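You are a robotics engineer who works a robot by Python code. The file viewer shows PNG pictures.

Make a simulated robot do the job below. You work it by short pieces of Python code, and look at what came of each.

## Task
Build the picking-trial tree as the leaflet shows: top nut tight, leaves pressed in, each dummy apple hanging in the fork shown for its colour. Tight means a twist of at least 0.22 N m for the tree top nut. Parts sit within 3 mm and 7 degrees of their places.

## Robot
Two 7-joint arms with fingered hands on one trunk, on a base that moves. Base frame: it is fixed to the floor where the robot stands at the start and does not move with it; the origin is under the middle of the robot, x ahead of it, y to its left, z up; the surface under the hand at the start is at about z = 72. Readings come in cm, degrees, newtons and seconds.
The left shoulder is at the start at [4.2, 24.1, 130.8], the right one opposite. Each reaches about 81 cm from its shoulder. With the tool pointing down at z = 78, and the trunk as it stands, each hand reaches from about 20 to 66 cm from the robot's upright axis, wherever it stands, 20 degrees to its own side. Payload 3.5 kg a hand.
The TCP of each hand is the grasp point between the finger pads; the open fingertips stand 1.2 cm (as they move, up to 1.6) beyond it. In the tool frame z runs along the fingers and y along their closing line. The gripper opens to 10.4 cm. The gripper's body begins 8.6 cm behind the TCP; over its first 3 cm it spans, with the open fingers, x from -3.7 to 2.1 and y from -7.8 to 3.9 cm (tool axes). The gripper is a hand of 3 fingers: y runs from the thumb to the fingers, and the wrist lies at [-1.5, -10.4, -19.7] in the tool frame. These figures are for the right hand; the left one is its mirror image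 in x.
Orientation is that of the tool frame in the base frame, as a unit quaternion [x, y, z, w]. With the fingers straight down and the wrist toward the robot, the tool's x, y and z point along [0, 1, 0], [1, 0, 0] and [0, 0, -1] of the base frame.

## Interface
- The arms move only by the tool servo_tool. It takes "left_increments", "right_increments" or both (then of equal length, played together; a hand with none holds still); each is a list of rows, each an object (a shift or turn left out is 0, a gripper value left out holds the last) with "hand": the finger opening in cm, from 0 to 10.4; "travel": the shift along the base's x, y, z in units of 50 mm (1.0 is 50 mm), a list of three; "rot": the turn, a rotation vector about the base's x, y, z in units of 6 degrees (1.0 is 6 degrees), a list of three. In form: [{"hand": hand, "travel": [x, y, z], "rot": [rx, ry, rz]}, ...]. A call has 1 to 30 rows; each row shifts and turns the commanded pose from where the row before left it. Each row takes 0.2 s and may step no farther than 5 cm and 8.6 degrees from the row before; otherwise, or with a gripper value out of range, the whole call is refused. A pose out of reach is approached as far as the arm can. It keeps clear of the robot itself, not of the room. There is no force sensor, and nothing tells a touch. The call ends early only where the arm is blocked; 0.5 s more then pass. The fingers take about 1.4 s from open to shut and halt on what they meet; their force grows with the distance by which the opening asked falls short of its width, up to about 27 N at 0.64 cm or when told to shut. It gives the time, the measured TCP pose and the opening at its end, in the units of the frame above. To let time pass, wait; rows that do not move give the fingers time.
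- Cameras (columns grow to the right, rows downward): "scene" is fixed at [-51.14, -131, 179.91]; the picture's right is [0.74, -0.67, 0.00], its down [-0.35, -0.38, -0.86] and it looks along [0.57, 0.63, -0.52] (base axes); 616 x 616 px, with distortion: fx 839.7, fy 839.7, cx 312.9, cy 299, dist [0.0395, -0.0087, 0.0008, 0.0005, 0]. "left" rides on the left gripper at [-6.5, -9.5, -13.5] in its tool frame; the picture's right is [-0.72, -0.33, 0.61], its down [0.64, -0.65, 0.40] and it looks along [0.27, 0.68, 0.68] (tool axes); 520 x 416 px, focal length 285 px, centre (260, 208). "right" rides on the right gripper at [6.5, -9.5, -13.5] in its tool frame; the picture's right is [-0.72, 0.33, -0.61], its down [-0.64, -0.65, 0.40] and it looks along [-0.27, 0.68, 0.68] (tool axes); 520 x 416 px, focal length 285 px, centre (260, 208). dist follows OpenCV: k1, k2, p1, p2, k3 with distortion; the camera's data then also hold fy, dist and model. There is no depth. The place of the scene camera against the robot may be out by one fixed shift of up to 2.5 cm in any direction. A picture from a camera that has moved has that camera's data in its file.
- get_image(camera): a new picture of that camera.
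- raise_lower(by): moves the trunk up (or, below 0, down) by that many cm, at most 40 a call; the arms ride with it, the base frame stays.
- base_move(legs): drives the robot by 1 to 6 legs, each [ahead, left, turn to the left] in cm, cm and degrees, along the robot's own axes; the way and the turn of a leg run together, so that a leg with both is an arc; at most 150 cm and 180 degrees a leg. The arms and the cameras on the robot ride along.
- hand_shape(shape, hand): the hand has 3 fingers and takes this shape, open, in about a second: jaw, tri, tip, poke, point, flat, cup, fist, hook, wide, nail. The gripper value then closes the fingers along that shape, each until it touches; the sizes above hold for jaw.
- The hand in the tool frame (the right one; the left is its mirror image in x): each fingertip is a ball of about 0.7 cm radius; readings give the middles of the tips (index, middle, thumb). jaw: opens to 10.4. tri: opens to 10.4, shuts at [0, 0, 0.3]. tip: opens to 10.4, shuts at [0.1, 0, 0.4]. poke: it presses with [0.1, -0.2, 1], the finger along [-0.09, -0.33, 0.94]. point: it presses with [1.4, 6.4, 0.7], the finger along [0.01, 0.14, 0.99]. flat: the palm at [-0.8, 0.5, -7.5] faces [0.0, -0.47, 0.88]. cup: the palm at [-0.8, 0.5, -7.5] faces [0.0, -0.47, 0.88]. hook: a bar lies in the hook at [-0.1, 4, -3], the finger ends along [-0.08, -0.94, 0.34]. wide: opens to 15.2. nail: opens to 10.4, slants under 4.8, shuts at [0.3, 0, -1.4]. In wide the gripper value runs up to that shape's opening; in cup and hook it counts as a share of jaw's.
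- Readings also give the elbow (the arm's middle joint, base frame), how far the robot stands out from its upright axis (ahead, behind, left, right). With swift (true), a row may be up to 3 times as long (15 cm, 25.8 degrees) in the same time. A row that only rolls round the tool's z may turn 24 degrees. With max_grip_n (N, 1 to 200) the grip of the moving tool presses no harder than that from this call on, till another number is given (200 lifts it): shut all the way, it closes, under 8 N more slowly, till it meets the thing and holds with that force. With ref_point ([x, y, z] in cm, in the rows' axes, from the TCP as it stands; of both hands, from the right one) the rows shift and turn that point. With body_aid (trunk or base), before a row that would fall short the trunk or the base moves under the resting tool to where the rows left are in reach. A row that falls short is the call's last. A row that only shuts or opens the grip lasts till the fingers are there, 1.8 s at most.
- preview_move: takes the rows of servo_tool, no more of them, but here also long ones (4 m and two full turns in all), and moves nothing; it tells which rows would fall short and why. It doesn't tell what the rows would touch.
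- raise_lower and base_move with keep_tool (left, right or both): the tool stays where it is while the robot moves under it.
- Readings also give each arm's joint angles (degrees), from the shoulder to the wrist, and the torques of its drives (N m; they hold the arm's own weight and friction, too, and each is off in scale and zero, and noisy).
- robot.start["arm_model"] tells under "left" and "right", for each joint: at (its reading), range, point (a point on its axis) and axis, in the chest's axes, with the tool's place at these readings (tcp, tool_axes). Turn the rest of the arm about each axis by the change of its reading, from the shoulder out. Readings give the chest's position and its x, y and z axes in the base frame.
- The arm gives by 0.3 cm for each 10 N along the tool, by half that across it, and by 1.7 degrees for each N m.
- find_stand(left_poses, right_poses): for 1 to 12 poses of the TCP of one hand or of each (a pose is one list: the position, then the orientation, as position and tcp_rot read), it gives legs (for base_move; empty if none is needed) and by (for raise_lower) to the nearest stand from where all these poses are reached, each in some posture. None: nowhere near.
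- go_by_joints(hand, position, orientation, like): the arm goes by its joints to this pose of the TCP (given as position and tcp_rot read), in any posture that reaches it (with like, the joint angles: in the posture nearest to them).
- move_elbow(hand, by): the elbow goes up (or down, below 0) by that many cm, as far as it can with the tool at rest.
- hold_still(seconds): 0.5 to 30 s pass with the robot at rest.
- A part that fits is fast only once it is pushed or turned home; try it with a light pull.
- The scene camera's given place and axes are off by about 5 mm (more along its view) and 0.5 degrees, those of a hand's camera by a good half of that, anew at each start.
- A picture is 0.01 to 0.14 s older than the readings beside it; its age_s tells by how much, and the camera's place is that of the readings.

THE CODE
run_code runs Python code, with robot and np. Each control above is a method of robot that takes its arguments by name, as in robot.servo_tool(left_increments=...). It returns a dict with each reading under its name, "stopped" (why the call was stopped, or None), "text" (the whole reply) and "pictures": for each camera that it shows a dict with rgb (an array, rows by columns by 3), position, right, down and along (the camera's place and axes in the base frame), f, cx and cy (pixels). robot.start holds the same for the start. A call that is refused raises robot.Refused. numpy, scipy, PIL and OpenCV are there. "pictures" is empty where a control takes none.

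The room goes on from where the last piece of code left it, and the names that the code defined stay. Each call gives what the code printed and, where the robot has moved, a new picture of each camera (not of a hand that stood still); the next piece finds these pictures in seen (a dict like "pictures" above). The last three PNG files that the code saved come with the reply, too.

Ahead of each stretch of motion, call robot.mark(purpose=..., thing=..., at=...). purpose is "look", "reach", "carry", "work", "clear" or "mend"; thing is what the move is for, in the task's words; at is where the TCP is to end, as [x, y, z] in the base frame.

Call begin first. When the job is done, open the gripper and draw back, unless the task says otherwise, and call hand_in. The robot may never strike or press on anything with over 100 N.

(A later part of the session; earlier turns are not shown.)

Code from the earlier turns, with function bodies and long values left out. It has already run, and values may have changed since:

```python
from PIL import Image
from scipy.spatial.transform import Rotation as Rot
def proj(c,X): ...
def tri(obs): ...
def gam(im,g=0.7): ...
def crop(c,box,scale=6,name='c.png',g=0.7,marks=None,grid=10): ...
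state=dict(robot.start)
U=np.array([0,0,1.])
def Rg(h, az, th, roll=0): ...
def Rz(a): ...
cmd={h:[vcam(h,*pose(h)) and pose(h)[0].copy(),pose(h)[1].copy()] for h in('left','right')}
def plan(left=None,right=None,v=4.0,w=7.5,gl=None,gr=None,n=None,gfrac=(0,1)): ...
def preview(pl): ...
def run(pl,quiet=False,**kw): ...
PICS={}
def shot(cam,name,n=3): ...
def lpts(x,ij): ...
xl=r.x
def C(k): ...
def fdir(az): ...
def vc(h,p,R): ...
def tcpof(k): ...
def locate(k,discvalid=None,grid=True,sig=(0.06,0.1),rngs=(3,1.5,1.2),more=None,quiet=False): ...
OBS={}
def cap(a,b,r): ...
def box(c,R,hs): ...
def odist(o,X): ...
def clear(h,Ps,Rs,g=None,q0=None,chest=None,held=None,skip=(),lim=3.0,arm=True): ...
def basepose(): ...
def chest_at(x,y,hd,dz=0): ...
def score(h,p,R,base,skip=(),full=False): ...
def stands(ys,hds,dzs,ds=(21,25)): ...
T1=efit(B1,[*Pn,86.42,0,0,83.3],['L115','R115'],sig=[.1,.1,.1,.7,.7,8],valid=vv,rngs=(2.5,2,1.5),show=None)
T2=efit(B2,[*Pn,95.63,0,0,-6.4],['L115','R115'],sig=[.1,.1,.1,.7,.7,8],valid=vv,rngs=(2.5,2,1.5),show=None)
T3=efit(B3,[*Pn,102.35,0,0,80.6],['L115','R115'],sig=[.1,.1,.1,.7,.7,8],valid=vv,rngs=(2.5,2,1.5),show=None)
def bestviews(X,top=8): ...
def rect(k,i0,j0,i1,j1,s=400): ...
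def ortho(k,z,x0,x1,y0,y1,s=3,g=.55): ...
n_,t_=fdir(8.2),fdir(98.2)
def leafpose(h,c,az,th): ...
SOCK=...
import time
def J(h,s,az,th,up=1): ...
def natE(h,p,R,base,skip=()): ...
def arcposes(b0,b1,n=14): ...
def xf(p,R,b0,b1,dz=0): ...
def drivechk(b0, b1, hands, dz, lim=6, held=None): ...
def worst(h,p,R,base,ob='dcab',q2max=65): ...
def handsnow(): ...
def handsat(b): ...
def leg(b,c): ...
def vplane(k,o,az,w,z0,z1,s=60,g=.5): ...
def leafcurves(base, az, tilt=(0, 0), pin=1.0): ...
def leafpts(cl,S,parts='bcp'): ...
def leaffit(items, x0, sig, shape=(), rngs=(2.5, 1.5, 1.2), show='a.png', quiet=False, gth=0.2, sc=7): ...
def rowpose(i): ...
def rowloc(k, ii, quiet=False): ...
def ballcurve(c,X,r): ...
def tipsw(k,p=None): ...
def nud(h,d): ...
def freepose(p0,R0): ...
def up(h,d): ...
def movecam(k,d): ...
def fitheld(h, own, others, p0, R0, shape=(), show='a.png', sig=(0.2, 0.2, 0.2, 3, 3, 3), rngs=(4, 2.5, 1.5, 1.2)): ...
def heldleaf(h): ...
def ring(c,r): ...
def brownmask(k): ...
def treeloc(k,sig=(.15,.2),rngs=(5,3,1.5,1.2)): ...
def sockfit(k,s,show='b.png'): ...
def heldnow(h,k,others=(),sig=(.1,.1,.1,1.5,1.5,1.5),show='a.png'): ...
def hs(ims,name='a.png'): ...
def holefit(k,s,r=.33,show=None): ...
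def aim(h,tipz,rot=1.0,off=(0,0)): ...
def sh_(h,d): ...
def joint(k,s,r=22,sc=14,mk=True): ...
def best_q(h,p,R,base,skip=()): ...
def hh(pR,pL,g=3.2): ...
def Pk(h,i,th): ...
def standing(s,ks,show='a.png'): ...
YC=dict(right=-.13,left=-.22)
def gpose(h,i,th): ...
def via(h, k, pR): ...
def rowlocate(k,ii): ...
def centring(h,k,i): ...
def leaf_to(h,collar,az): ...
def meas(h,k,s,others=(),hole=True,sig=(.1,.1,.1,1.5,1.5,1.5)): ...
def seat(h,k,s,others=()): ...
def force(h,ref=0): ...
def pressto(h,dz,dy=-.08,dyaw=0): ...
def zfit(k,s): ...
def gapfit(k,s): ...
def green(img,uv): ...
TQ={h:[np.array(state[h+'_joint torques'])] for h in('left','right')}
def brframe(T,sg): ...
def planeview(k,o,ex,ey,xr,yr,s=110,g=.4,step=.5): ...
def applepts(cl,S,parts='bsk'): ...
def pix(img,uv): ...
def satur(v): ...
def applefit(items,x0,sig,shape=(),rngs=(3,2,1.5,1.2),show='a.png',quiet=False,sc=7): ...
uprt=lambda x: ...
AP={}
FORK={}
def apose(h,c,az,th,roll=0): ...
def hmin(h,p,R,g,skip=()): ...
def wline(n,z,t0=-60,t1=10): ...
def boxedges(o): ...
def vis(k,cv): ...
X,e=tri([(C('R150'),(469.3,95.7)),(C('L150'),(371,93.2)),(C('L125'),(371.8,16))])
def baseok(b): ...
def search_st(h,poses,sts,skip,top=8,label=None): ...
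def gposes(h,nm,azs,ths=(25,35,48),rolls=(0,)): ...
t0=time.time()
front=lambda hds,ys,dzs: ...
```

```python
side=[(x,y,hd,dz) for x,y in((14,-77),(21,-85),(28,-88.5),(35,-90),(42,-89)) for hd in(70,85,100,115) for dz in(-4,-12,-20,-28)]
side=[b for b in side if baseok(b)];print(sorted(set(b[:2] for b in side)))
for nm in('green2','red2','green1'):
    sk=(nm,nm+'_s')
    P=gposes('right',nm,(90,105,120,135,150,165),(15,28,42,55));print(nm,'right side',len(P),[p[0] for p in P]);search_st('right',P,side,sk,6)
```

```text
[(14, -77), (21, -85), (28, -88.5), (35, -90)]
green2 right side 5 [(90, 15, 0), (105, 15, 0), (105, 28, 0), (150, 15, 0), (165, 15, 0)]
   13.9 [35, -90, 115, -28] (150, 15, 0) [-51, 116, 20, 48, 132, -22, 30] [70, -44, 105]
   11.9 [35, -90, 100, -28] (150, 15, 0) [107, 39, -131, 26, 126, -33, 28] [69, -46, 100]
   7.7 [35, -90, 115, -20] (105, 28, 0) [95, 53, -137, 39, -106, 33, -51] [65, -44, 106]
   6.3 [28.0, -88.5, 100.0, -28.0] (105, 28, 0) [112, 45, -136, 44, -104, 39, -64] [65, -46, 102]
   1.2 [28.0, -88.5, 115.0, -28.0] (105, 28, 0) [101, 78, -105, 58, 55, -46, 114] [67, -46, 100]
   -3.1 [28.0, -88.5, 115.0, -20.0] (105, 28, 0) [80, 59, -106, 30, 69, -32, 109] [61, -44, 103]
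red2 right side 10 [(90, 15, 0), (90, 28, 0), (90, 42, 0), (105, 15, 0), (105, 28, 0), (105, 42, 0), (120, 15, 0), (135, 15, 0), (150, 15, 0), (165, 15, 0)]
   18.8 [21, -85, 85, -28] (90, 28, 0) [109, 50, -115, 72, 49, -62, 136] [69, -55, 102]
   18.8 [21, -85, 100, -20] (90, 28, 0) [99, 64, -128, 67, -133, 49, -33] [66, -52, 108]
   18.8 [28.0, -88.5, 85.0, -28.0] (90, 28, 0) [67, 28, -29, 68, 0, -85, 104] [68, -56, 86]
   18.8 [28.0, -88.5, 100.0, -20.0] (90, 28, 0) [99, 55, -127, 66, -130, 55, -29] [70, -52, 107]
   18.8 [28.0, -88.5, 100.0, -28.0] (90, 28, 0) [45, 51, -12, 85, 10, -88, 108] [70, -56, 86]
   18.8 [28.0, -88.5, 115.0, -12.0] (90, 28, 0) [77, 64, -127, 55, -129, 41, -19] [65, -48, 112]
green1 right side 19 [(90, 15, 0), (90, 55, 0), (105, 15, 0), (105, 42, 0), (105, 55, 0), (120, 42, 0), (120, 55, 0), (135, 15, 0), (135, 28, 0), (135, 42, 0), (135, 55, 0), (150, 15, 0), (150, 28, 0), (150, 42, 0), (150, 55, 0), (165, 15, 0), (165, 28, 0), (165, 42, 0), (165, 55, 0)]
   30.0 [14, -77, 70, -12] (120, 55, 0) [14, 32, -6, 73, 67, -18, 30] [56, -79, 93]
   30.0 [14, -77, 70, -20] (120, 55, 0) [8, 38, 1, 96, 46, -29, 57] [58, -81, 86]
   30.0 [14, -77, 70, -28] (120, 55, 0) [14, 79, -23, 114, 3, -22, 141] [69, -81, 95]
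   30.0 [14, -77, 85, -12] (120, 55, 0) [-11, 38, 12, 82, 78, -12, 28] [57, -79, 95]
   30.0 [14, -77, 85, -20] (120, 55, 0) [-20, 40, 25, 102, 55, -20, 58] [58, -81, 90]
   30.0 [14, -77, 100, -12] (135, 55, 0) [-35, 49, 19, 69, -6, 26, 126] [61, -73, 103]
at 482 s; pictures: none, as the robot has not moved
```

```python
HANG=0.27-4.76   # apple centre relative to fork seat point (rod axis) when hanging
def hangc(F,out=0,up_=0): return FORK[F][0]+U*(HANG+up_)-fdir(FORK[F][1])*out
for s_,T,half in(('t1',T1,15.7),('t2',T2,13.2),('t3',T3,10.65)):
    o,R=brframe(T,1);OBS[s_]=cap(o-R[:,0]*half,o+R[:,0]*half,.85)
def hangclear(h,F,az,th,skip=()):
    return min(hmin(h,*apose(h,hangc(F,o,u),az,th),g,skip) for o,u,g in((2.8,.75,5.5),(0,.75,5.5),(0,0,7.2)))
print('red1 left')
for th in(28,40,52): print('  ',th,[(az,*hmin('left',*apose('left',AP['red1'],az,th),7.2,('red1','red1_s'))) for az in range(255,331,15)])
for h,F,azs in(('left','LL',range(250,331,15)),('right','LR',range(60,166,15)),('left','MN',range(255,346,15)),('right','MN',range(30,106,15)),('left','MF',range(180,271,15)),('left','TL',range(225,301,15)),('right','TR',range(45,121,15))):
    print(h,F)
    for th in(15,28,40,52): print('  ',th,[(az,*hangclear(h,F,az,th,('red1','red1_s'))) for az in azs])
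```

```text
red1 left
   28 [(255, 1.1, 'table'), (270, 1.1, 'table'), (285, 1.1, 'table'), (300, 1.1, 'table'), (315, 1.1, 'table'), (330, 1.1, 'table')]
   40 [(255, 1.0, 'table'), (270, 1.0, 'table'), (285, 1.0, 'table'), (300, 1.0, 'table'), (315, 1.0, 'table'), (330, 1.0, 'table')]
   52 [(255, 0.9, 'table'), (270, 0.9, 'table'), (285, 0.9, 'table'), (300, 0.9, 'table'), (315, 0.9, 'table'), (330, 0.9, 'table')]
left LL
   15 [(250, 1.6, 't1'), (265, 1.6, 'leaflet'), (280, 1.0, 'leaflet'), (295, 0.2, 'leaflet'), (310, 0.0, 'leaflet'), (325, 0.0, 'leaflet')]
   28 [(250, 0.1, 'leaflet'), (265, 0.1, 'leaflet'), (280, -0.2, 'leaflet'), (295, -0.6, 'leaflet'), (310, -0.4, 'leaflet'), (325, -0.1, 'leaflet')]
   40 [(250, -1.3, 'leaflet'), (265, -1.2, 'leaflet'), (280, -1.1, 'leaflet'), (295, -1.0, 'leaflet'), (310, -0.7, 'leaflet'), (325, -0.2, 'leaflet')]
   52 [(250, -2.6, 'leaflet'), (265, -1.3, 'leaflet'), (280, -1.3, 'leaflet'), (295, -1.3, 'leaflet'), (310, -0.9, 'leaflet'), (325, -0.4, 'leaflet')]
right LR
   15 [(60, 1.9, 't1'), (75, 1.9, 't1'), (90, 1.8, 't1'), (105, 1.6, 't1'), (120, 1.4, 't1'), (135, 0.8, 't1'), (150, -0.2, 't1'), (165, -1.4, 't1')]
   28 [(60, 2.2, 't1'), (75, 2.1, 't1'), (90, 1.9, 't1'), (105, 1.8, 't1'), (120, 1.6, 't1'), (135, 1.4, 't1'), (150, 0.4, 't1'), (165, -0.6, 't1')]
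   40 [(60, 2.5, 't1'), (75, 2.4, 't1'), (90, 2.2, 't1'), (105, 2.1, 't1'), (120, 2.0, 't1'), (135, 1.7, 't1'), (150, 0.9, 't1'), (165, 0.0, 't1')]
   52 [(60, 2.7, 't1'), (75, 2.7, 't1'), (90, 2.5, 't1'), (105, 2.4, 't1'), (120, 2.3, 't1'), (135, 1.9, 't1'), (150, 1.3, 't1'), (165, 0.5, 't1')]
left MN
   15 [(255, -1.1, 't2'), (270, -1.4, 't2'), (285, -0.3, 't2'), (300, 0.8, 't2'), (315, 1.4, 't2'), (330, 1.5, 't2'), (345, 1.7, 't2')]
   28 [(255, -1.8, 't2'), (270, -0.7, 't2'), (285, 0.4, 't2'), (300, 1.3, 't2'), (315, 1.6, 't2'), (330, 1.7, 't2'), (345, 1.8, 't2')]
   40 [(255, -1.1, 't2'), (270, -0.1, 't2'), (285, 0.9, 't2'), (300, 1.6, 't2'), (315, 1.9, 't2'), (330, 2.0, 't2'), (345, 2.1, 't2')]
   52 [(255, -0.4, 't2'), (270, 0.4, 't2'), (285, 1.2, 't2'), (300, 1.8, 't2'), (315, 2.3, 't2'), (330, 2.4, 't2'), (345, 2.5, 't2')]
right MN
   15 [(30, 1.5, 't2'), (45, 0.9, 't2'), (60, -0.1, 't2'), (75, -1.3, 't2'), (90, -1.3, 't2'), (105, -1.3, 't2')]
   28 [(30, 1.7, 't2'), (45, 1.4, 't2'), (60, 0.5, 't2'), (75, -0.6, 't2'), (90, -1.6, 't2'), (105, -1.0, 't2')]
   40 [(30, 2.0, 't2'), (45, 1.7, 't2'), (60, 1.0, 't2'), (75, 0.1, 't2'), (90, -0.9, 't2'), (105, -1.7, 't2')]
   52 [(30, 2.4, 't2'), (45, 1.9, 't2'), (60, 1.3, 't2'), (75, 0.6, 't2'), (90, -0.3, 't2'), (105, -1.2, 't2')]
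left MF
   15 [(180, 1.8, 't2'), (195, 1.8, 't2'), (210, 1.5, 't2'), (225, 0.6, 'lfTp'), (240, -1.0, 'trunk'), (255, -1.3, 'lfTp'), (270, -3.5, 'lfTp')]
   28 [(180, 2.0, 't2'), (195, 2.1, 't2'), (210, 2.0, 't2'), (225, 1.6, 't2'), (240, 1.0, 't2'), (255, -0.1, 'trunk'), (270, -1.4, 'lfTp')]
   40 [(180, 2.3, 't2'), (195, 2.4, 't2'), (210, 2.4, 't2'), (225, 2.0, 't2'), (240, 1.5, 't2'), (255, 0.8, 't2'), (270, -2.2, 't3')]
   52 [(180, 2.6, 't2'), (195, 2.8, 't2'), (210, 2.7, 't2'), (225, 2.3, 't2'), (240, 1.8, 't2'), (255, 1.3, 't2'), (270, -1.4, 't3')]
left TL
   15 [(225, 1.4, 't3'), (240, 1.5, 't3'), (255, 1.7, 't3'), (270, 1.8, 't3'), (285, 1.8, 't3'), (300, 1.4, 't3')]
   28 [(225, 1.6, 't3'), (240, 1.7, 't3'), (255, 1.8, 't3'), (270, 2.0, 't3'), (285, 2.1, 't3'), (300, 1.9, 't3')]
   40 [(225, 1.9, 't3'), (240, 2.0, 't3'), (255, 2.2, 't3'), (270, 2.3, 't3'), (285, 2.5, 't3'), (300, 2.3, 't3')]
   52 [(225, 2.3, 't3'), (240, 2.4, 't3'), (255, 2.5, 't3'), (270, 2.6, 't3'), (285, 2.8, 't3'), (300, 2.6, 't3')]
right TR
   15 [(45, 1.6, 't3'), (60, 1.9, 't3'), (75, 1.9, 't3'), (90, 1.7, 't3'), (105, 1.6, 't3'), (120, 1.4, 't3')]
   28 [(45, 2.1, 't3'), (60, 2.2, 't3'), (75, 2.0, 't3'), (90, 1.9, 't3'), (105, 1.8, 't3'), (120, 1.7, 't3')]
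   40 [(45, 2.5, 't3'), (60, 2.5, 't3'), (75, 2.3, 't3'), (90, 2.2, 't3'), (105, 2.1, 't3'), (120, 2.0, 't3')]
   52 [(45, 2.7, 't3'), (60, 2.8, 't3'), (75, 2.7, 't3'), (90, 2.5, 't3'), (105, 2.4, 't3'), (120, 2.3, 't3')]
at 482 s; pictures: none, as the robot has not moved
```

```python
def hangclear(h,F,az,th,ro=0,skip=(),out=2.0):
    return min(hmin(h,*apose(h,hangc(F,o,u),az,th,ro),g,skip) for o,u,g in((out,.75,5.5),(0,.75,5.5),(0,0,6.8)))
sk=('red1','red1_s')
for ro in(0,10,20):
    print('roll',ro)
    for th in(15,25,35,50,70): print('  ',th,[(az,*hangclear('left','LL',az,th,ro,sk)) for az in range(235,341,15)],hmin('left',*apose('left',AP['red1'],270,th,ro),7,sk))
print(apose('left',AP['red1'],278,25,10)[1])
```

```text
roll 0
   15 [(235, 1.4, 't1'), (250, 1.6, 't1'), (265, 1.8, 't1'), (280, 1.8, 'leaflet'), (295, 1.0, 'leaflet'), (310, 0.7, 'leaflet'), (325, 0.5, 't1'), (340, -0.4, 't1')] (1.3, 'table')
   25 [(235, 1.1, 'leaflet'), (250, 1.0, 'leaflet'), (265, 1.2, 'leaflet'), (280, 0.8, 'leaflet'), (295, 0.4, 'leaflet'), (310, 0.4, 'leaflet'), (325, 0.6, 'leaflet'), (340, 0.2, 't1')] (1.2, 'table')
   35 [(235, -0.6, 'leaflet'), (250, -0.5, 'leaflet'), (265, 0.1, 'leaflet'), (280, 0.0, 'leaflet'), (295, -0.1, 'leaflet'), (310, 0.1, 'leaflet'), (325, 0.5, 'leaflet'), (340, 0.8, 't1')] (1.1, 'table')
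   50 [(235, -2.8, 'leaflet'), (250, -2.2, 'leaflet'), (265, -1.1, 'leaflet'), (280, -1.0, 'leaflet'), (295, -0.8, 'leaflet'), (310, -0.2, 'leaflet'), (325, 0.3, 'leaflet'), (340, 1.0, 'leaflet')] (0.9, 'table')
   70 [(235, -4.3, 'leaflet'), (250, -3.3, 'leaflet'), (265, -2.4, 'leaflet'), (280, -1.5, 'leaflet'), (295, -0.9, 'leaflet'), (310, -0.8, 'leaflet'), (325, 0.1, 'leaflet'), (340, 0.8, 'leaflet')] (0.9, 'table')
roll 10
   15 [(235, 0.8, 't1'), (250, 1.0, 't1'), (265, 1.1, 't1'), (280, 1.3, 't1'), (295, 0.7, 'leaflet'), (310, 0.0, 'leaflet'), (325, 0.1, 't3'), (340, -0.4, 't1')] (0.6, 'table')
   25 [(235, 0.8, 'leaflet'), (250, 0.6, 'leaflet'), (265, 0.3, 'leaflet'), (280, 0.3, 'leaflet'), (295, -0.0, 'leaflet'), (310, -0.4, 'leaflet'), (325, 0.1, 'leaflet'), (340, 0.2, 't1')] (0.5, 'table')
   35 [(235, -1.1, 'leaflet'), (250, -1.0, 'leaflet'), (265, -0.9, 'leaflet'), (280, -0.6, 'leaflet'), (295, -0.6, 'leaflet'), (310, -0.6, 'leaflet'), (325, -0.1, 'leaflet'), (340, 0.5, 'leaflet')] (0.5, 'table')
   50 [(235, -3.3, 'leaflet'), (250, -2.8, 'leaflet'), (265, -2.1, 'leaflet'), (280, -1.4, 'leaflet'), (295, -1.2, 'leaflet'), (310, -0.9, 'leaflet'), (325, -0.3, 'leaflet'), (340, 0.4, 'leaflet')] (0.5, 'table')
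   70 [(235, -6.2, 'strut'), (250, -3.7, 'leaflet'), (265, -2.9, 'leaflet'), (280, -1.8, 'leaflet'), (295, -1.1, 'leaflet'), (310, -1.2, 'leaflet'), (325, -0.5, 'leaflet'), (340, 0.1, 'leaflet')] (0.6, 'table')
roll 20
   15 [(235, 0.2, 't1'), (250, 0.4, 't1'), (265, 0.5, 't1'), (280, 0.5, 'leaflet'), (295, 0.1, 'leaflet'), (310, -0.5, 't3'), (325, -1.1, 't3'), (340, -1.0, 't3')] (-0.1, 'table')
   25 [(235, 0.1, 'leaflet'), (250, 0.2, 'leaflet'), (265, -0.3, 'leaflet'), (280, -0.6, 'leaflet'), (295, -0.7, 'leaflet'), (310, -0.7, 'leaflet'), (325, -0.6, 'leaflet'), (340, -0.1, 'leaflet')] (-0.2, 'table')
   35 [(235, -2.0, 'leaflet'), (250, -1.5, 'leaflet'), (265, -1.7, 'leaflet'), (280, -1.3, 'leaflet'), (295, -1.1, 'leaflet'), (310, -0.7, 'leaflet'), (325, -0.7, 'leaflet'), (340, -0.0, 'leaflet')] (-0.1, 'table')
   50 [(235, -4.6, 'leaflet'), (250, -3.1, 'leaflet'), (265, -2.7, 'leaflet'), (280, -2.0, 'leaflet'), (295, -1.5, 'leaflet'), (310, -0.9, 'leaflet'), (325, -0.9, 'leaflet'), (340, -0.1, 'leaflet')] (-0.0, 'table')
   70 [(235, -5.4, 'strut'), (250, -5.4, 'strut'), (265, -3.3, 'leaflet'), (280, -3.0, 'leaflet'), (295, -1.6, 'leaflet'), (310, -1.4, 'leaflet'), (325, -1.1, 'leaflet'), (340, -0.4, 'leaflet')] (0.3, 'leaflet')
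[[-0.13  0.99 -0.11]
 [ 0.9   0.06 -0.44]
 [-0.42 -0.16 -0.89]]
at 482 s; pictures: none, as the robot has not moved
```

```python
for ro in(-8,-15):
    print('roll',ro)
    for th in(15,25,35): print('  ',th,[(az,*hangclear('left','LL',az,th,ro,sk)) for az in range(235,326,15)],hmin('left',*apose('left',AP['red1'],270,th,ro),7,sk))
b=(*basepose(),5)
for th,ro in((22,-8),(25,-12)):
    print(natE('left',*apose('left',AP['red1'],262,th,ro),b,sk),natE('left',*apose('left',hangc('LL'),258,th,ro),b,sk))
# views of the knob in the left camera
for th,ro in((15,0),(22,-8),(25,-12),(30,-8),(40,0)):
    p,R=apose('left',AP['red1'],262,th,ro);c=vc('left',p,R);print(th,ro,proj(c,AP['red1']+5*U).round(),proj(c,AP['red1']+3*U).round(),proj(c,AP['red1']).round())
Image.fromarray(np.hstack([gam(PICS[k]['rgb'],.7) for k in('L115','R115')])).save('a.png')
```

```text
roll -8
   15 [(235, 1.9, 't1'), (250, 2.1, 't1'), (265, 2.1, 't1'), (280, 1.9, 't1'), (295, 1.4, 'leaflet'), (310, 1.2, 'leaflet'), (325, 0.3, 'trunk')] (1.1, 'table')
   25 [(235, 1.2, 'leaflet'), (250, 1.6, 'leaflet'), (265, 1.5, 'leaflet'), (280, 1.2, 'leaflet'), (295, 0.8, 'leaflet'), (310, 0.9, 'leaflet'), (325, 1.1, 'leaflet')] (1.2, 'table')
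   35 [(235, -0.5, 'leaflet'), (250, 0.2, 'leaflet'), (265, 0.4, 'leaflet'), (280, 0.5, 'leaflet'), (295, 0.3, 'leaflet'), (310, 0.6, 'leaflet'), (325, 1.0, 'leaflet')] (1.3, 'table')
roll -15
   15 [(235, 1.5, 't1'), (250, 1.7, 't1'), (265, 1.6, 't1'), (280, 1.5, 't1'), (295, 1.4, 't1'), (310, 0.2, 't2'), (325, -1.1, 't2')] (0.6, 'table')
   25 [(235, 1.6, 'leaflet'), (250, 1.8, 't1'), (265, 1.7, 'leaflet'), (280, 1.3, 'leaflet'), (295, 1.3, 'leaflet'), (310, 1.2, 'leaflet'), (325, -0.0, 't2')] (0.7, 'table')
   35 [(235, 0.1, 'leaflet'), (250, 0.6, 'leaflet'), (265, 0.7, 'leaflet'), (280, 0.6, 'leaflet'), (295, 0.8, 'leaflet'), (310, 0.9, 'leaflet'), (325, 1.1, 't2')] (0.9, 'table')
(30, [-9, 31, -28, 78, 46, -5, 9], [6, -4, 109], 37.7) (30, [12, 20, -35, 76, 21, -25, 32], [15, -10, 108], 48.3)
(30, [-15, 11, 2, 75, 85, -23, -56], [1, -12, 107], 43.1) (30, [10, 20, -35, 75, 20, -18, 35], [14, -10, 107], 47.7)
15 0 [223. 231.] [242. 250.] [265. 272.]
22 -8 [232. 216.] [247. 241.] [265. 272.]
25 -12 [236. 210.] [249. 238.] [265. 272.]
30 -8 [245. 211.] [254. 238.] [265. 272.]
40 0 [265. 213.] [265. 240.] [265. 272.]
at 482 s; pictures: a.png
```

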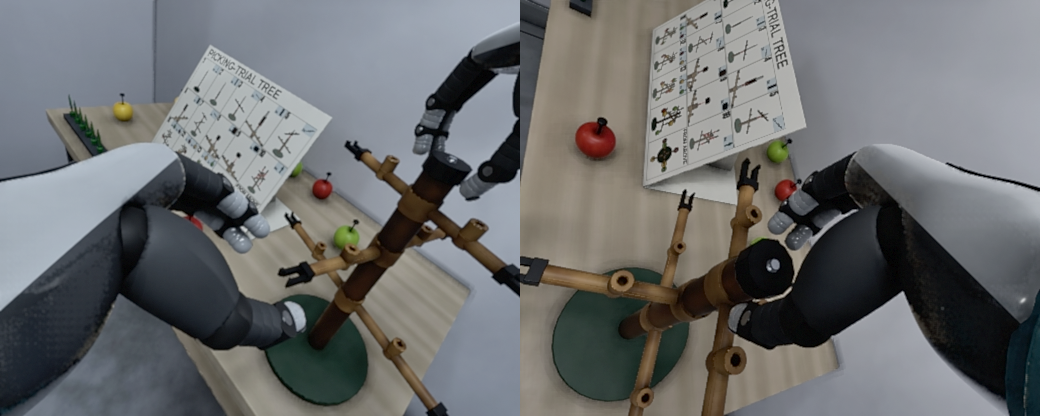

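```python
robot.mark(purpose='clear',thing='leaves',at=[44.8,-59.,109.])
pl=plan(right=pressto('right',-.45,0),left=pressto('left',-.45,0),n=2)
for h in pl: pl[h]['rows']+=[dict(hand=3.2)];pl[h]['g']=3.2
run(pl,quiet=True)
shot('right','R155');shot('left','L155')
for k in('R155','L155'): treeloc(k)
standing('Tm',['R155','L155'],'m.png');standing('Tp',['R155','L155'],'n.png')
def leafgrip(h,s,az,th):
    R=Rg(h,az,th);sg=1 if h=='right' else -1
    return SOCK[s]+3.1*U-R@np.array([-0.25*sg,YC[h],0.3]),R
gR=via('right','R155',leafgrip('right','Lm',82.7+1.5,50));gL=via('left','L155',apose('left',AP['red1'],262,22,-8))
f=fdir(81.5);pr,Rr=cmd['right'];pL,RL=cmd['left']
hL=(gL[0]-gL[1][:,2]*7,gL[1])
pl=plan(right=[(pr-f*4+U*2,Rr),(pr-f*10.5-U*2,Rg('right',82,52)),(gR[0]-f*8+U*4.5,gR[1]),(gR[0]-f*3.5+U*1,gR[1]),gR],left=[(pL+f*4.5+U*2,RL),(np.array([43,-29,102.]),Rg('left',262,38,-3)),(hL[0]+[0,0,5],hL[1]),hL],v=3.5,gl=7.2,gfrac=(.35,1))
print(len(pl['right']['rows']))
clear('right',pl['right']['P'],pl['right']['R'],lim=4);clear('left',pl['left']['P'],pl['left']['R'],g=5,lim=5);preview(pl)
```

```text
locate R155 [-0.08 -0.06 -0.07  0.08 -0.16 -0.02] [80, 42, 20, 24, 33] med 0.09
locate L155 [ 0.06 -0.04 -0.04 -0.02 -0.2   0.21] [47, 23, 20, 27] med 0.25
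leaf [0.066, 0.031, -0.013, -0.628, 0.208, -2.246] sd [0.009, 0.013, 0.008, 0.175, 0.127, 0.328] {} [('R155', 30, 0.15), ('L155', 60, 0.14)]
leaf [0.071, 0.083, -0.018, 1.741, -1.038, 1.375] sd [0.009, 0.009, 0.01, 0.148, 0.131, 0.298] {} [('R155', 70, 0.14), ('L155', 37, 0.22)]
15
right clearances {('pole', 'hand'): (3.4, 0), ('trunk', 'hand'): (2.5, 0), ('t3', 'hand'): (3.3, 0), ('t3s1', 'hand'): (2.3, 0), ('lfTm', 'hand'): (0.8, 0), ('lfLm', 'hand'): (1.0, 15), ('t1', 'hand'): (3.3, 15), ('t1s1', 'hand'): (2.4, 15)} end q [ 10.  24. -26.  84.  67. -32.  13.] max ik err 0.0 elbow [  6.85 -77.76 108.66]
left clearances {('pole', 'hand'): (3.8, 0), ('trunk', 'hand'): (2.9, 0), ('t3', 'hand'): (3.3, 0), ('t3s0', 'hand'): (2.7, 0), ('lfTp', 'hand'): (1.8, 1), ('red1_s', 'hand'): (2.4, 15), ('red1', 'hand'): (3.8, 15)} end q [-17.  40. -22.  95.  31. -13.  29.] max ik err 0.0 elbow [  3.11   0.94 112.77]
every row is in reach
left fingertips at the last pose, as now bent (base frame): [[38.4, -19.7, 81.5], [38.6, -18.1, 80.8], [33.8, -18.7, 80.7]]
right fingertips at the last pose, as now bent (base frame): [[47.6, -56.3, 91.0], [47.5, -57.3, 89.6], [43.0, -56.2, 90.5]]
at 484 s; pictures: scene, right, left, m.png, n.png
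```

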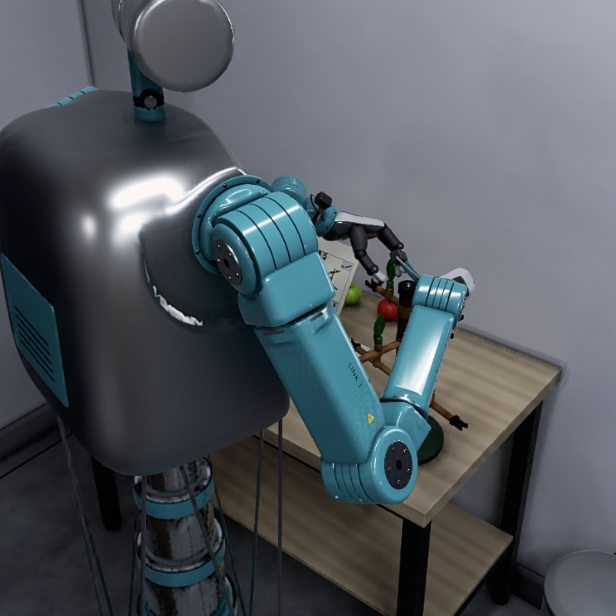

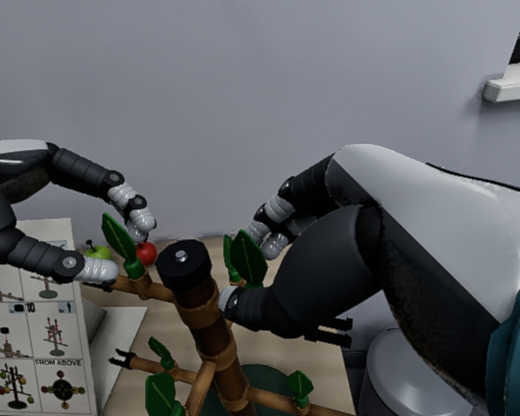

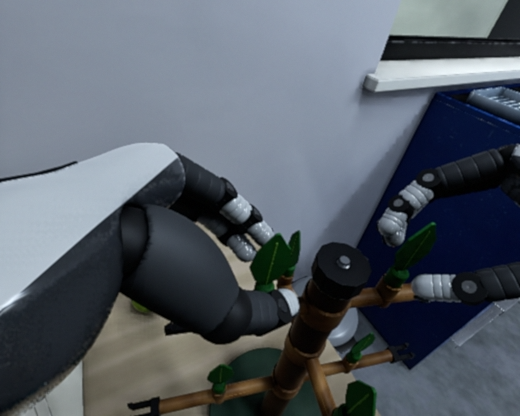

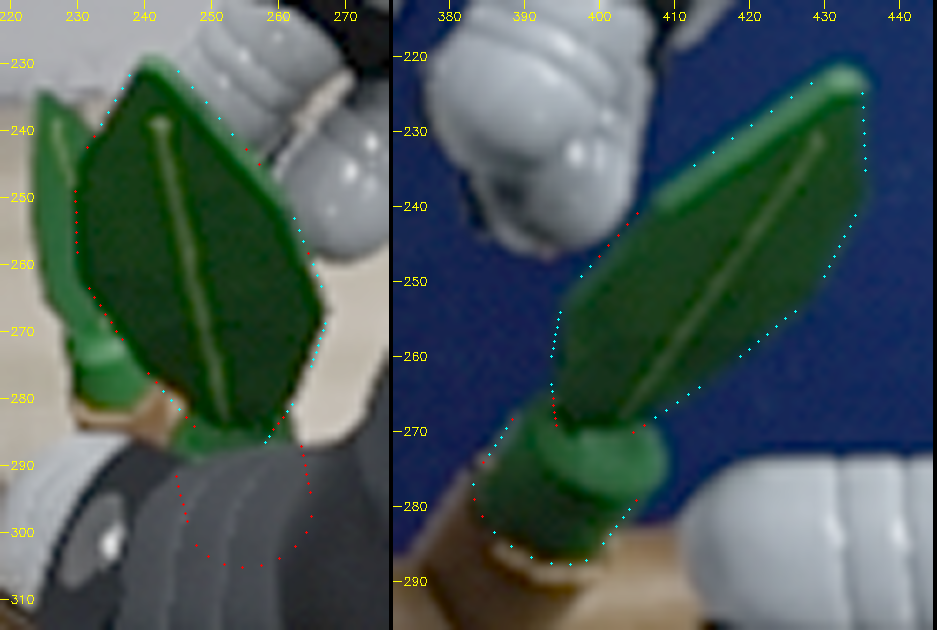

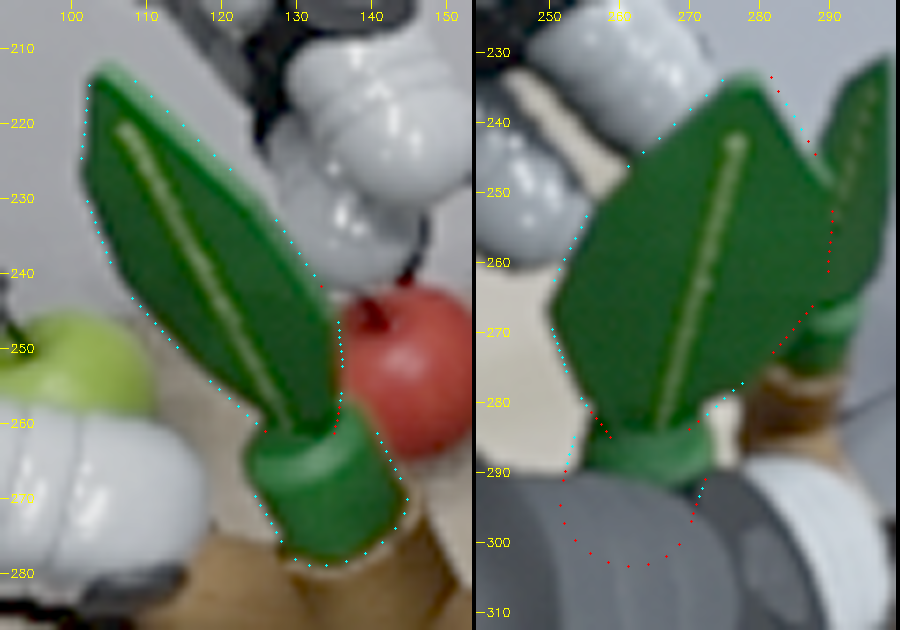

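```python
robot.mark(purpose='mend',thing='leaves',at=[float(x) for x in gR[0]])
run(pl)
shot('right','R156');shot('left','L156')
treeloc('R156');locate('L156',None,grid=True,rngs=(5,3,1.5,1.2),sig=(.15,.2))
x=standing('Lm',['R156'],'m.png');p,R=tcpof('R156');m=R.T@(SOCK['Lm']+x[:3]+3.1*U-p);dR=m-np.array([-.25,YC['right'],.3]);print('blade in tool',m,dR)
xa=applefit([('L156',uprt,'bsk')],AP['red1'],[.4,.4,.04],show='n.png');print(xa-AP['red1'],tcpof('L156')[0]-cmd['left'][0])
```

```text
left read [ 36.15 -18.83  81.24] read-cmd [ 0.   -0.04  0.03] rot err [ 0.26 -0.2  -0.04] gap 6.98 q [-17.3, 40.0, -21.5, 95.1, 30.7, -13.1, 28.6] elbow [3.19, 0.52, 112.63]
right read [ 45.35 -56.72  90.72] read-cmd [-0.09  0.12 -0.01] rot err [ 0.19  0.01 -0.18] gap 3.38 q [10.2, 24.1, -26.2, 84.7, 66.5, -32.2, 14.0] elbow [6.9, -77.89, 108.73]
locate R156 [ 0.11  0.16 -0.01 -0.01 -0.02  0.01] [28, 40, 41, 34, 47] med 0.16
locate L156 [ 0.1   0.18 -0.09 -0.12 -0.07  0.07] [126] med 0.1
leaf [0.007, -0.004, 0.167, 0.115, -0.312, 2.562] sd [0.042, 0.02, 0.077, 0.389, 0.506, 0.647] {} [('R156', 53, 0.12)]
blade in tool [-0.12 -0.08  0.14] [ 0.13  0.05 -0.16]
apple [36.457, -21.43, 74.526] sd [0.027, 0.009, 0.033] {} [('L156', 61, 0.43)]
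[-0.05 -0.01  0.02] [-0.11 -0.06  0.  ]
at 488 s; pictures: scene, right, left, m.png, n.png
```

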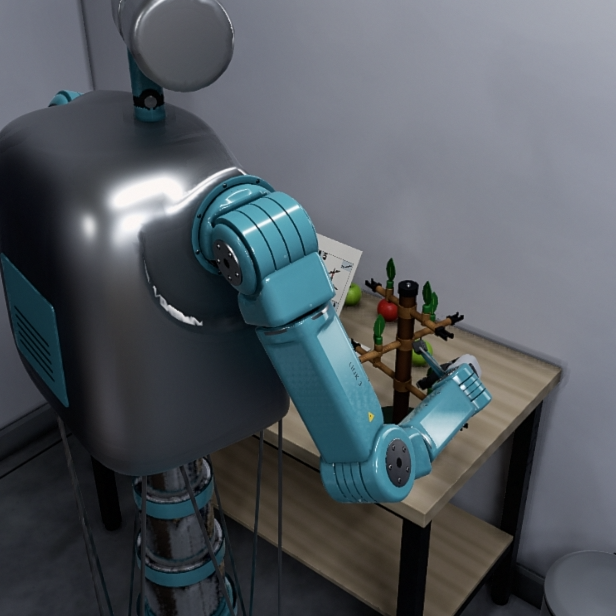

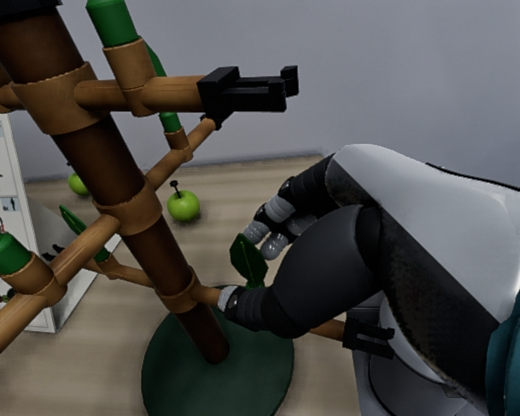

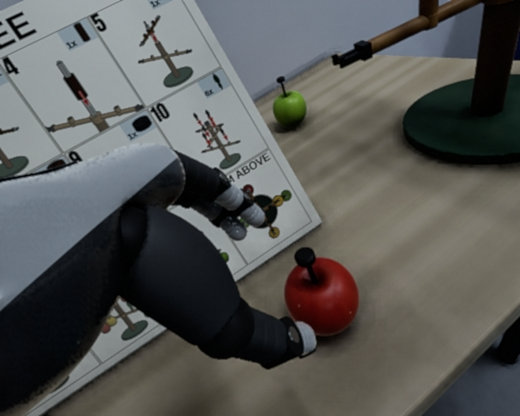

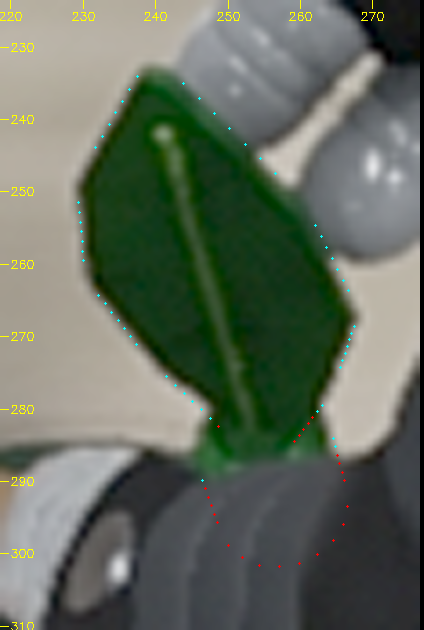

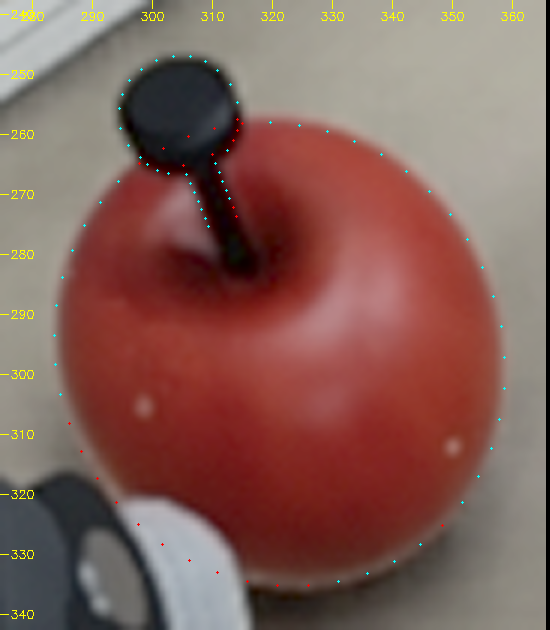

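```python
AP['red1']=xa
gL=via('left','L156',apose('left',AP['red1'],262,22,-8))
pl=plan(right=nud('right',[.1,.05,-.08]),left=[gL],v=1.8,gr=1.0,n=6)
pl['right']['rows'][3]['hand']=0.;pl['right']['g']=0
for h in pl: pl[h]['rows']+=[dict()]
clear('left',pl['left']['P'],pl['left']['R'],g=7,lim=3)
run(pl,max_grip_n=15)
TQ['right']=[np.array(state['right_joint torques'])]
shot('right','R157');shot('left','L157')
locate('L157',None,grid=True,rngs=(5,3,1.5,1.2),sig=(.15,.2))
xa=applefit([('L157',uprt,'bsk')],AP['red1'],[.4,.4,.04],show='n.png');p,R=tcpof('L157');m=R.T@(xa-p);dL=m-np.array([.2,YC['left'],.15]);print('apple in tool',m,dL,state['left_fingertips'])
```

```text
left clearances {('red1_s', 'hand'): (2.4, 6), ('red1', 'hand'): (0.3, 6), ('table', 'hand'): (1.2, 6), ('leaflet', 'hand'): (2.6, 6)} end q [ -7.  33. -32.  76.  31.  -4.  26.] max ik err 0.0 elbow [  6.12  -3.01 109.82]
left read [ 36.81 -21.45  74.91] read-cmd [0.07 0.07 0.15] rot err [ 0.1  -0.2  -0.05] gap 6.98 q [-7.6, 32.6, -31.1, 77.0, 30.7, -4.3, 25.7] elbow [5.9, -3.09, 109.46]
right read [ 45.43 -56.67  90.93] read-cmd [-0.06  0.17  0.07] rot err [ 0.18 -0.21 -0.11] gap 0.03 q [10.2, 24.2, -26.1, 85.0, 66.4, -32.3, 14.3] elbow [6.9, -77.89, 108.73]
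locate L157 [ 0.13 -0.02 -0.03 -0.01 -0.11  0.02] [33] med 0.04
apple [36.499, -21.511, 74.553] sd [0.036, 0.006, 0.029] {} [('L157', 47, 0.49)]
apple in tool [ 0.19 -0.28  0.13] [-0.01 -0.06 -0.02] [[-0.58, 4.31, 0.39], [1.11, 4.28, 0.38], [-0.02, -4.37, 0.27]]
at 490 s; pictures: scene, right, left, n.png
```

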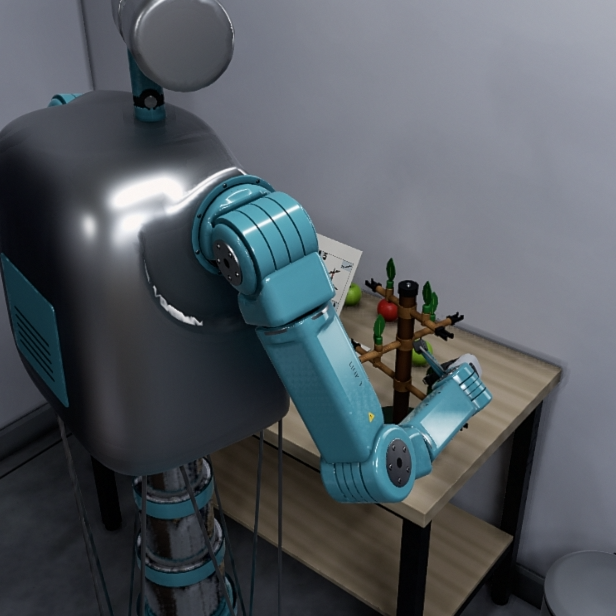

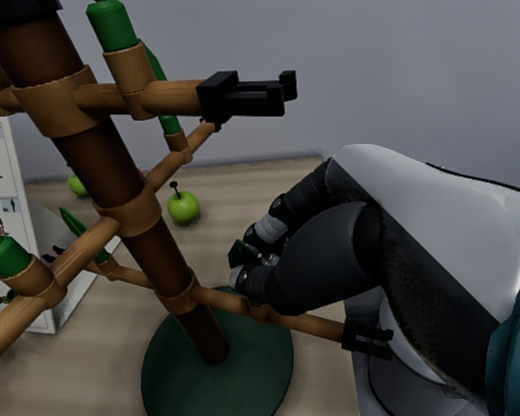

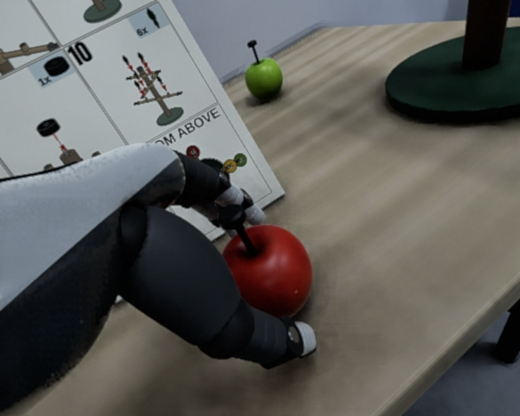

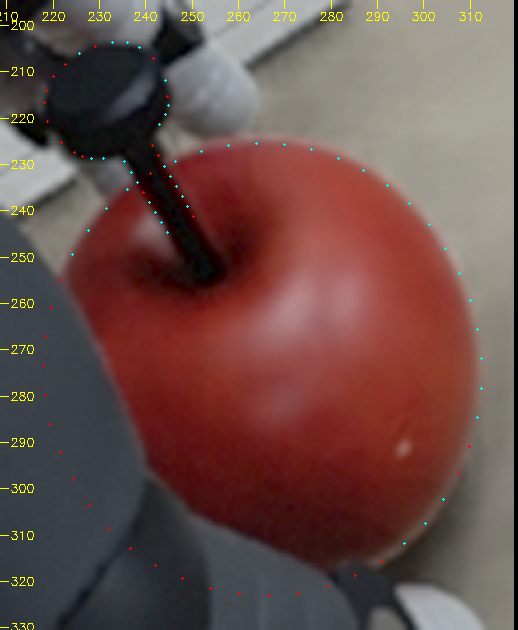

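```python
robot.mark(purpose='work',thing='leaves',at=[float(x) for x in cmd['right'][0]-.2*U])
pl=plan(right=pressto('right',-.9,-.08,-1.2),left=nud('left',[0,-.03,0]),n=5,gl=5.0)
run(pl,max_grip_n=15);fr=force('right');print(state['left_fingertips'])
shot('right','R158');shot('left','L158');shot('scene','S158',8)
Image.fromarray(np.hstack([rect('L156',3,2,5,3,380),rect('R133',3,2,5,3,380)])).save('m.png')
print([(X,bestviews(lpts(xl,[X])[0],6)) for X in((.5,2.5),(1.5,2.5),(2.5,2.5),(3.5,2.5),(4.5,2.5))])
```

```text
left read [ 36.78 -21.44  74.93] read-cmd [0.07 0.07 0.17] rot err [ 0.1  -0.2  -0.05] gap 4.87 q [-7.6, 32.6, -31.1, 77.0, 30.8, -4.3, 25.7] elbow [5.9, -3.09, 109.46]
right read [ 45.47 -56.68  90.66] read-cmd [0.06 0.16 0.7 ] rot err [ 0.65 -0.24 -0.25] gap 0.0 q [9.7, 23.6, -25.8, 84.5, 66.0, -30.9, 14.5] elbow [6.53, -77.52, 108.46]
right force on thing [-2.6 -1.7 -7.2]
[[-0.57, 3.11, 0.34], [1.18, 3.16, 0.37], [-0.03, -3.32, 0.36]]
[((0.5, 2.5), [(np.float64(11.3), 'R148', [425.0, 144.0]), (np.float64(10.9), 'L136', [379.0, 27.0]), (np.float64(10.5), 'R13', [33.0, 149.0]), (np.float64(10.4), 'R122', [332.0, 139.0]), (np.float64(10.3), 'R149', [405.0, 173.0]), (np.float64(10.3), 'R121', [334.0, 139.0])]), ((1.5, 2.5), [(np.float64(11.6), 'R122', [427.0, 146.0]), (np.float64(11.5), 'R149', [507.0, 185.0]), (np.float64(11.5), 'R121', [428.0, 147.0]), (np.float64(11.4), 'L156', [29.0, 354.0]), (np.float64(10.6), 'R135', [451.0, 197.0]), (np.float64(10.6), 'R123', [417.0, 174.0])]), ((2.5, 2.5), [(np.float64(13.4), 'L157', [20.0, 284.0]), (np.float64(13.3), 'L158', [23.0, 284.0]), (np.float64(10.9), 'L156', [112.0, 300.0]), (np.float64(10.5), 'R13', [202.0, 152.0]), (np.float64(10.2), 'R136', [511.0, 252.0]), (np.float64(10.1), 'R120', [437.0, 215.0])]),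 ((3.5, 2.5), [(np.float64(12.7), 'L158', [120.0, 225.0]), (np.float64(12.7), 'L157', [117.0, 225.0]), (np.float64(10.5), 'R13', [286.0, 153.0]), (np.float64(10.4), 'L156', [188.0, 251.0]), (np.float64(9.8), 'L124', [37.0, 280.0]), (np.float64(9.6), 'R3', [373.0, 187.0])]), ((4.5, 2.5), [(np.float64(12.1), 'L157', [205.0, 172.0]), (np.float64(12.0), 'L158', [207.0, 172.0]), (np.float64(10.5), 'R13', [370.0, 154.0]), (np.float64(10.0), 'L156', [258.0, 206.0]), (np.float64(9.7), 'R3', [452.0, 191.0]), (np.float64(9.7), 'R2', [451.0, 191.0])])]
at 491 s; pictures: scene, left, m.png
```

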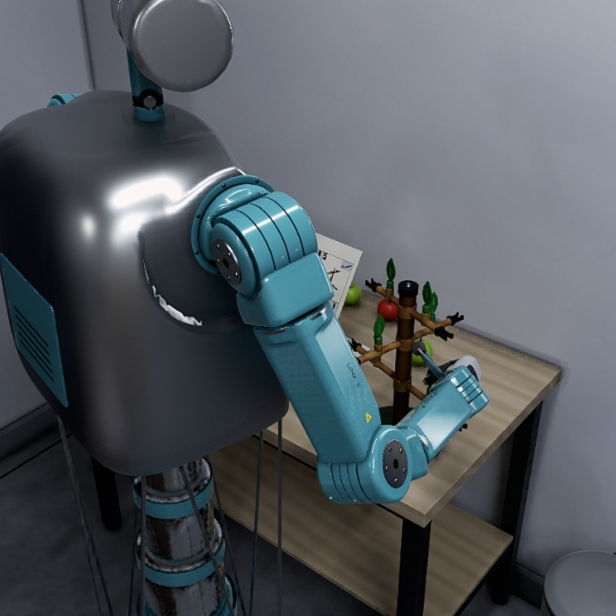

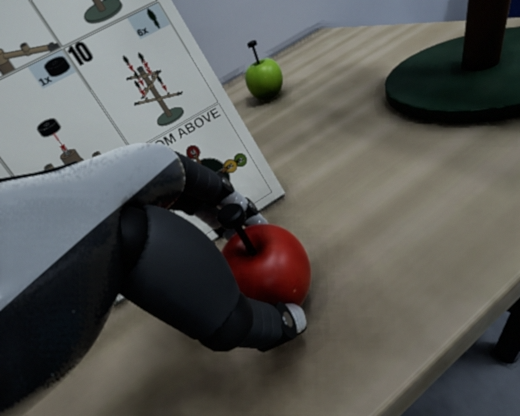

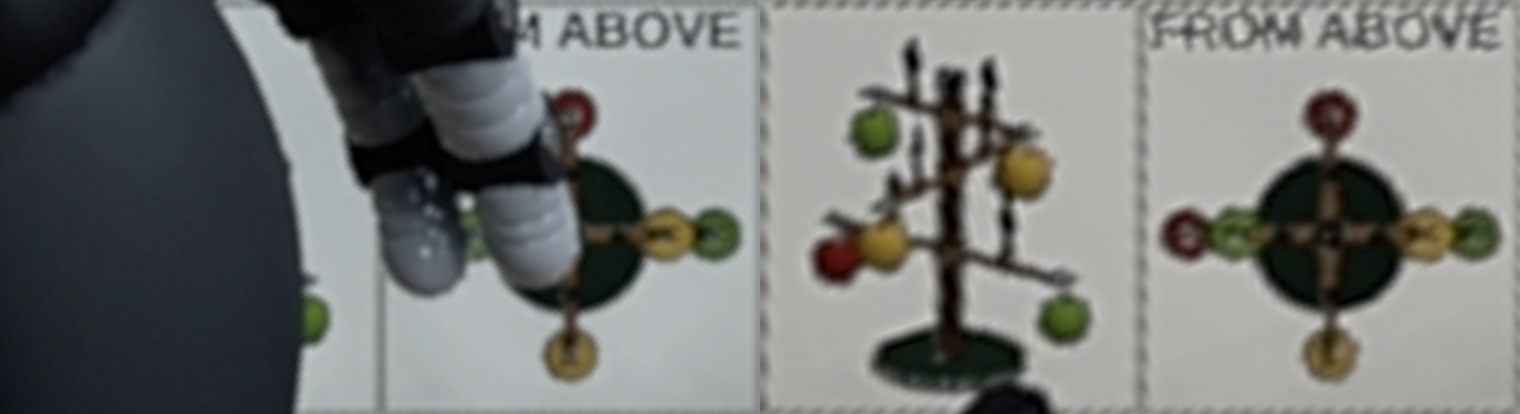

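```python
pl=plan(right=pressto('right',.55,.06),left=nud('left',[0,0,0]),n=2,gl=4.55)
pl['right']['rows']+=[dict(hand=3.2),dict(),dict()];pl['right']['g']=3.2;pl['left']['rows']+=[dict()]*3
run(pl,max_grip_n=15);print(state['left_fingertips'])
shot('right','R159');shot('left','L159')
treeloc('R159');x=standing('Lm',['R159'],'m.png')
locate('L159',None,grid=True,rngs=(5,3,1.5,1.2),sig=(.15,.2))
def apfree(p0,R0): return lambda x:(p0+x[:3],Rot.from_rotvec([x[3],x[4],0],degrees=True).as_matrix()@R0)
xa=applefit([('L159',apfree(AP['red1'],np.eye(3)),'bsk')],np.zeros(5),[.3,.3,.05,3,3],show='n.png')
```

```text
left read [ 36.79 -21.44  74.9 ] read-cmd [0.08 0.07 0.14] rot err [ 0.1  -0.06 -0.17] gap 4.78 q [-7.6, 32.6, -31.1, 77.0, 30.7, -4.3, 25.7] elbow [5.9, -3.09, 109.46]
right read [ 45.23 -56.65  90.6 ] read-cmd [-0.24  0.19  0.09] rot err [ 0.24  0.3  -0.01] gap 3.39 q [9.4, 23.7, -25.7, 85.2, 64.5, -31.7, 15.9] elbow [6.45, -77.62, 108.34]
[[-0.62, 2.94, 0.37], [1.09, 3.11, 0.47], [-0.03, -3.32, 0.36]]
locate R159 [ 0.03 -0.1   0.09  0.24 -0.07  0.23] [18, 27, 43, 39, 47] med 0.22
leaf [-0.036, 0.027, -0.022, 0.501, -1.118, -1.075] sd [0.043, 0.02, 0.079, 0.381, 0.486, 0.571] {} [('R159', 52, 0.1)]
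locate L159 [ 0.13 -0.01 -0.06 -0.01 -0.1   0.02] [33] med 0.06
apple [0.206, -0.025, 0.036, -0.383, -0.845] sd [0.041, 0.014, 0.039, 0.224, 0.405] {} [('L159', 47, 0.28)]
at 493 s; pictures: scene, right, m.png, n.png
```

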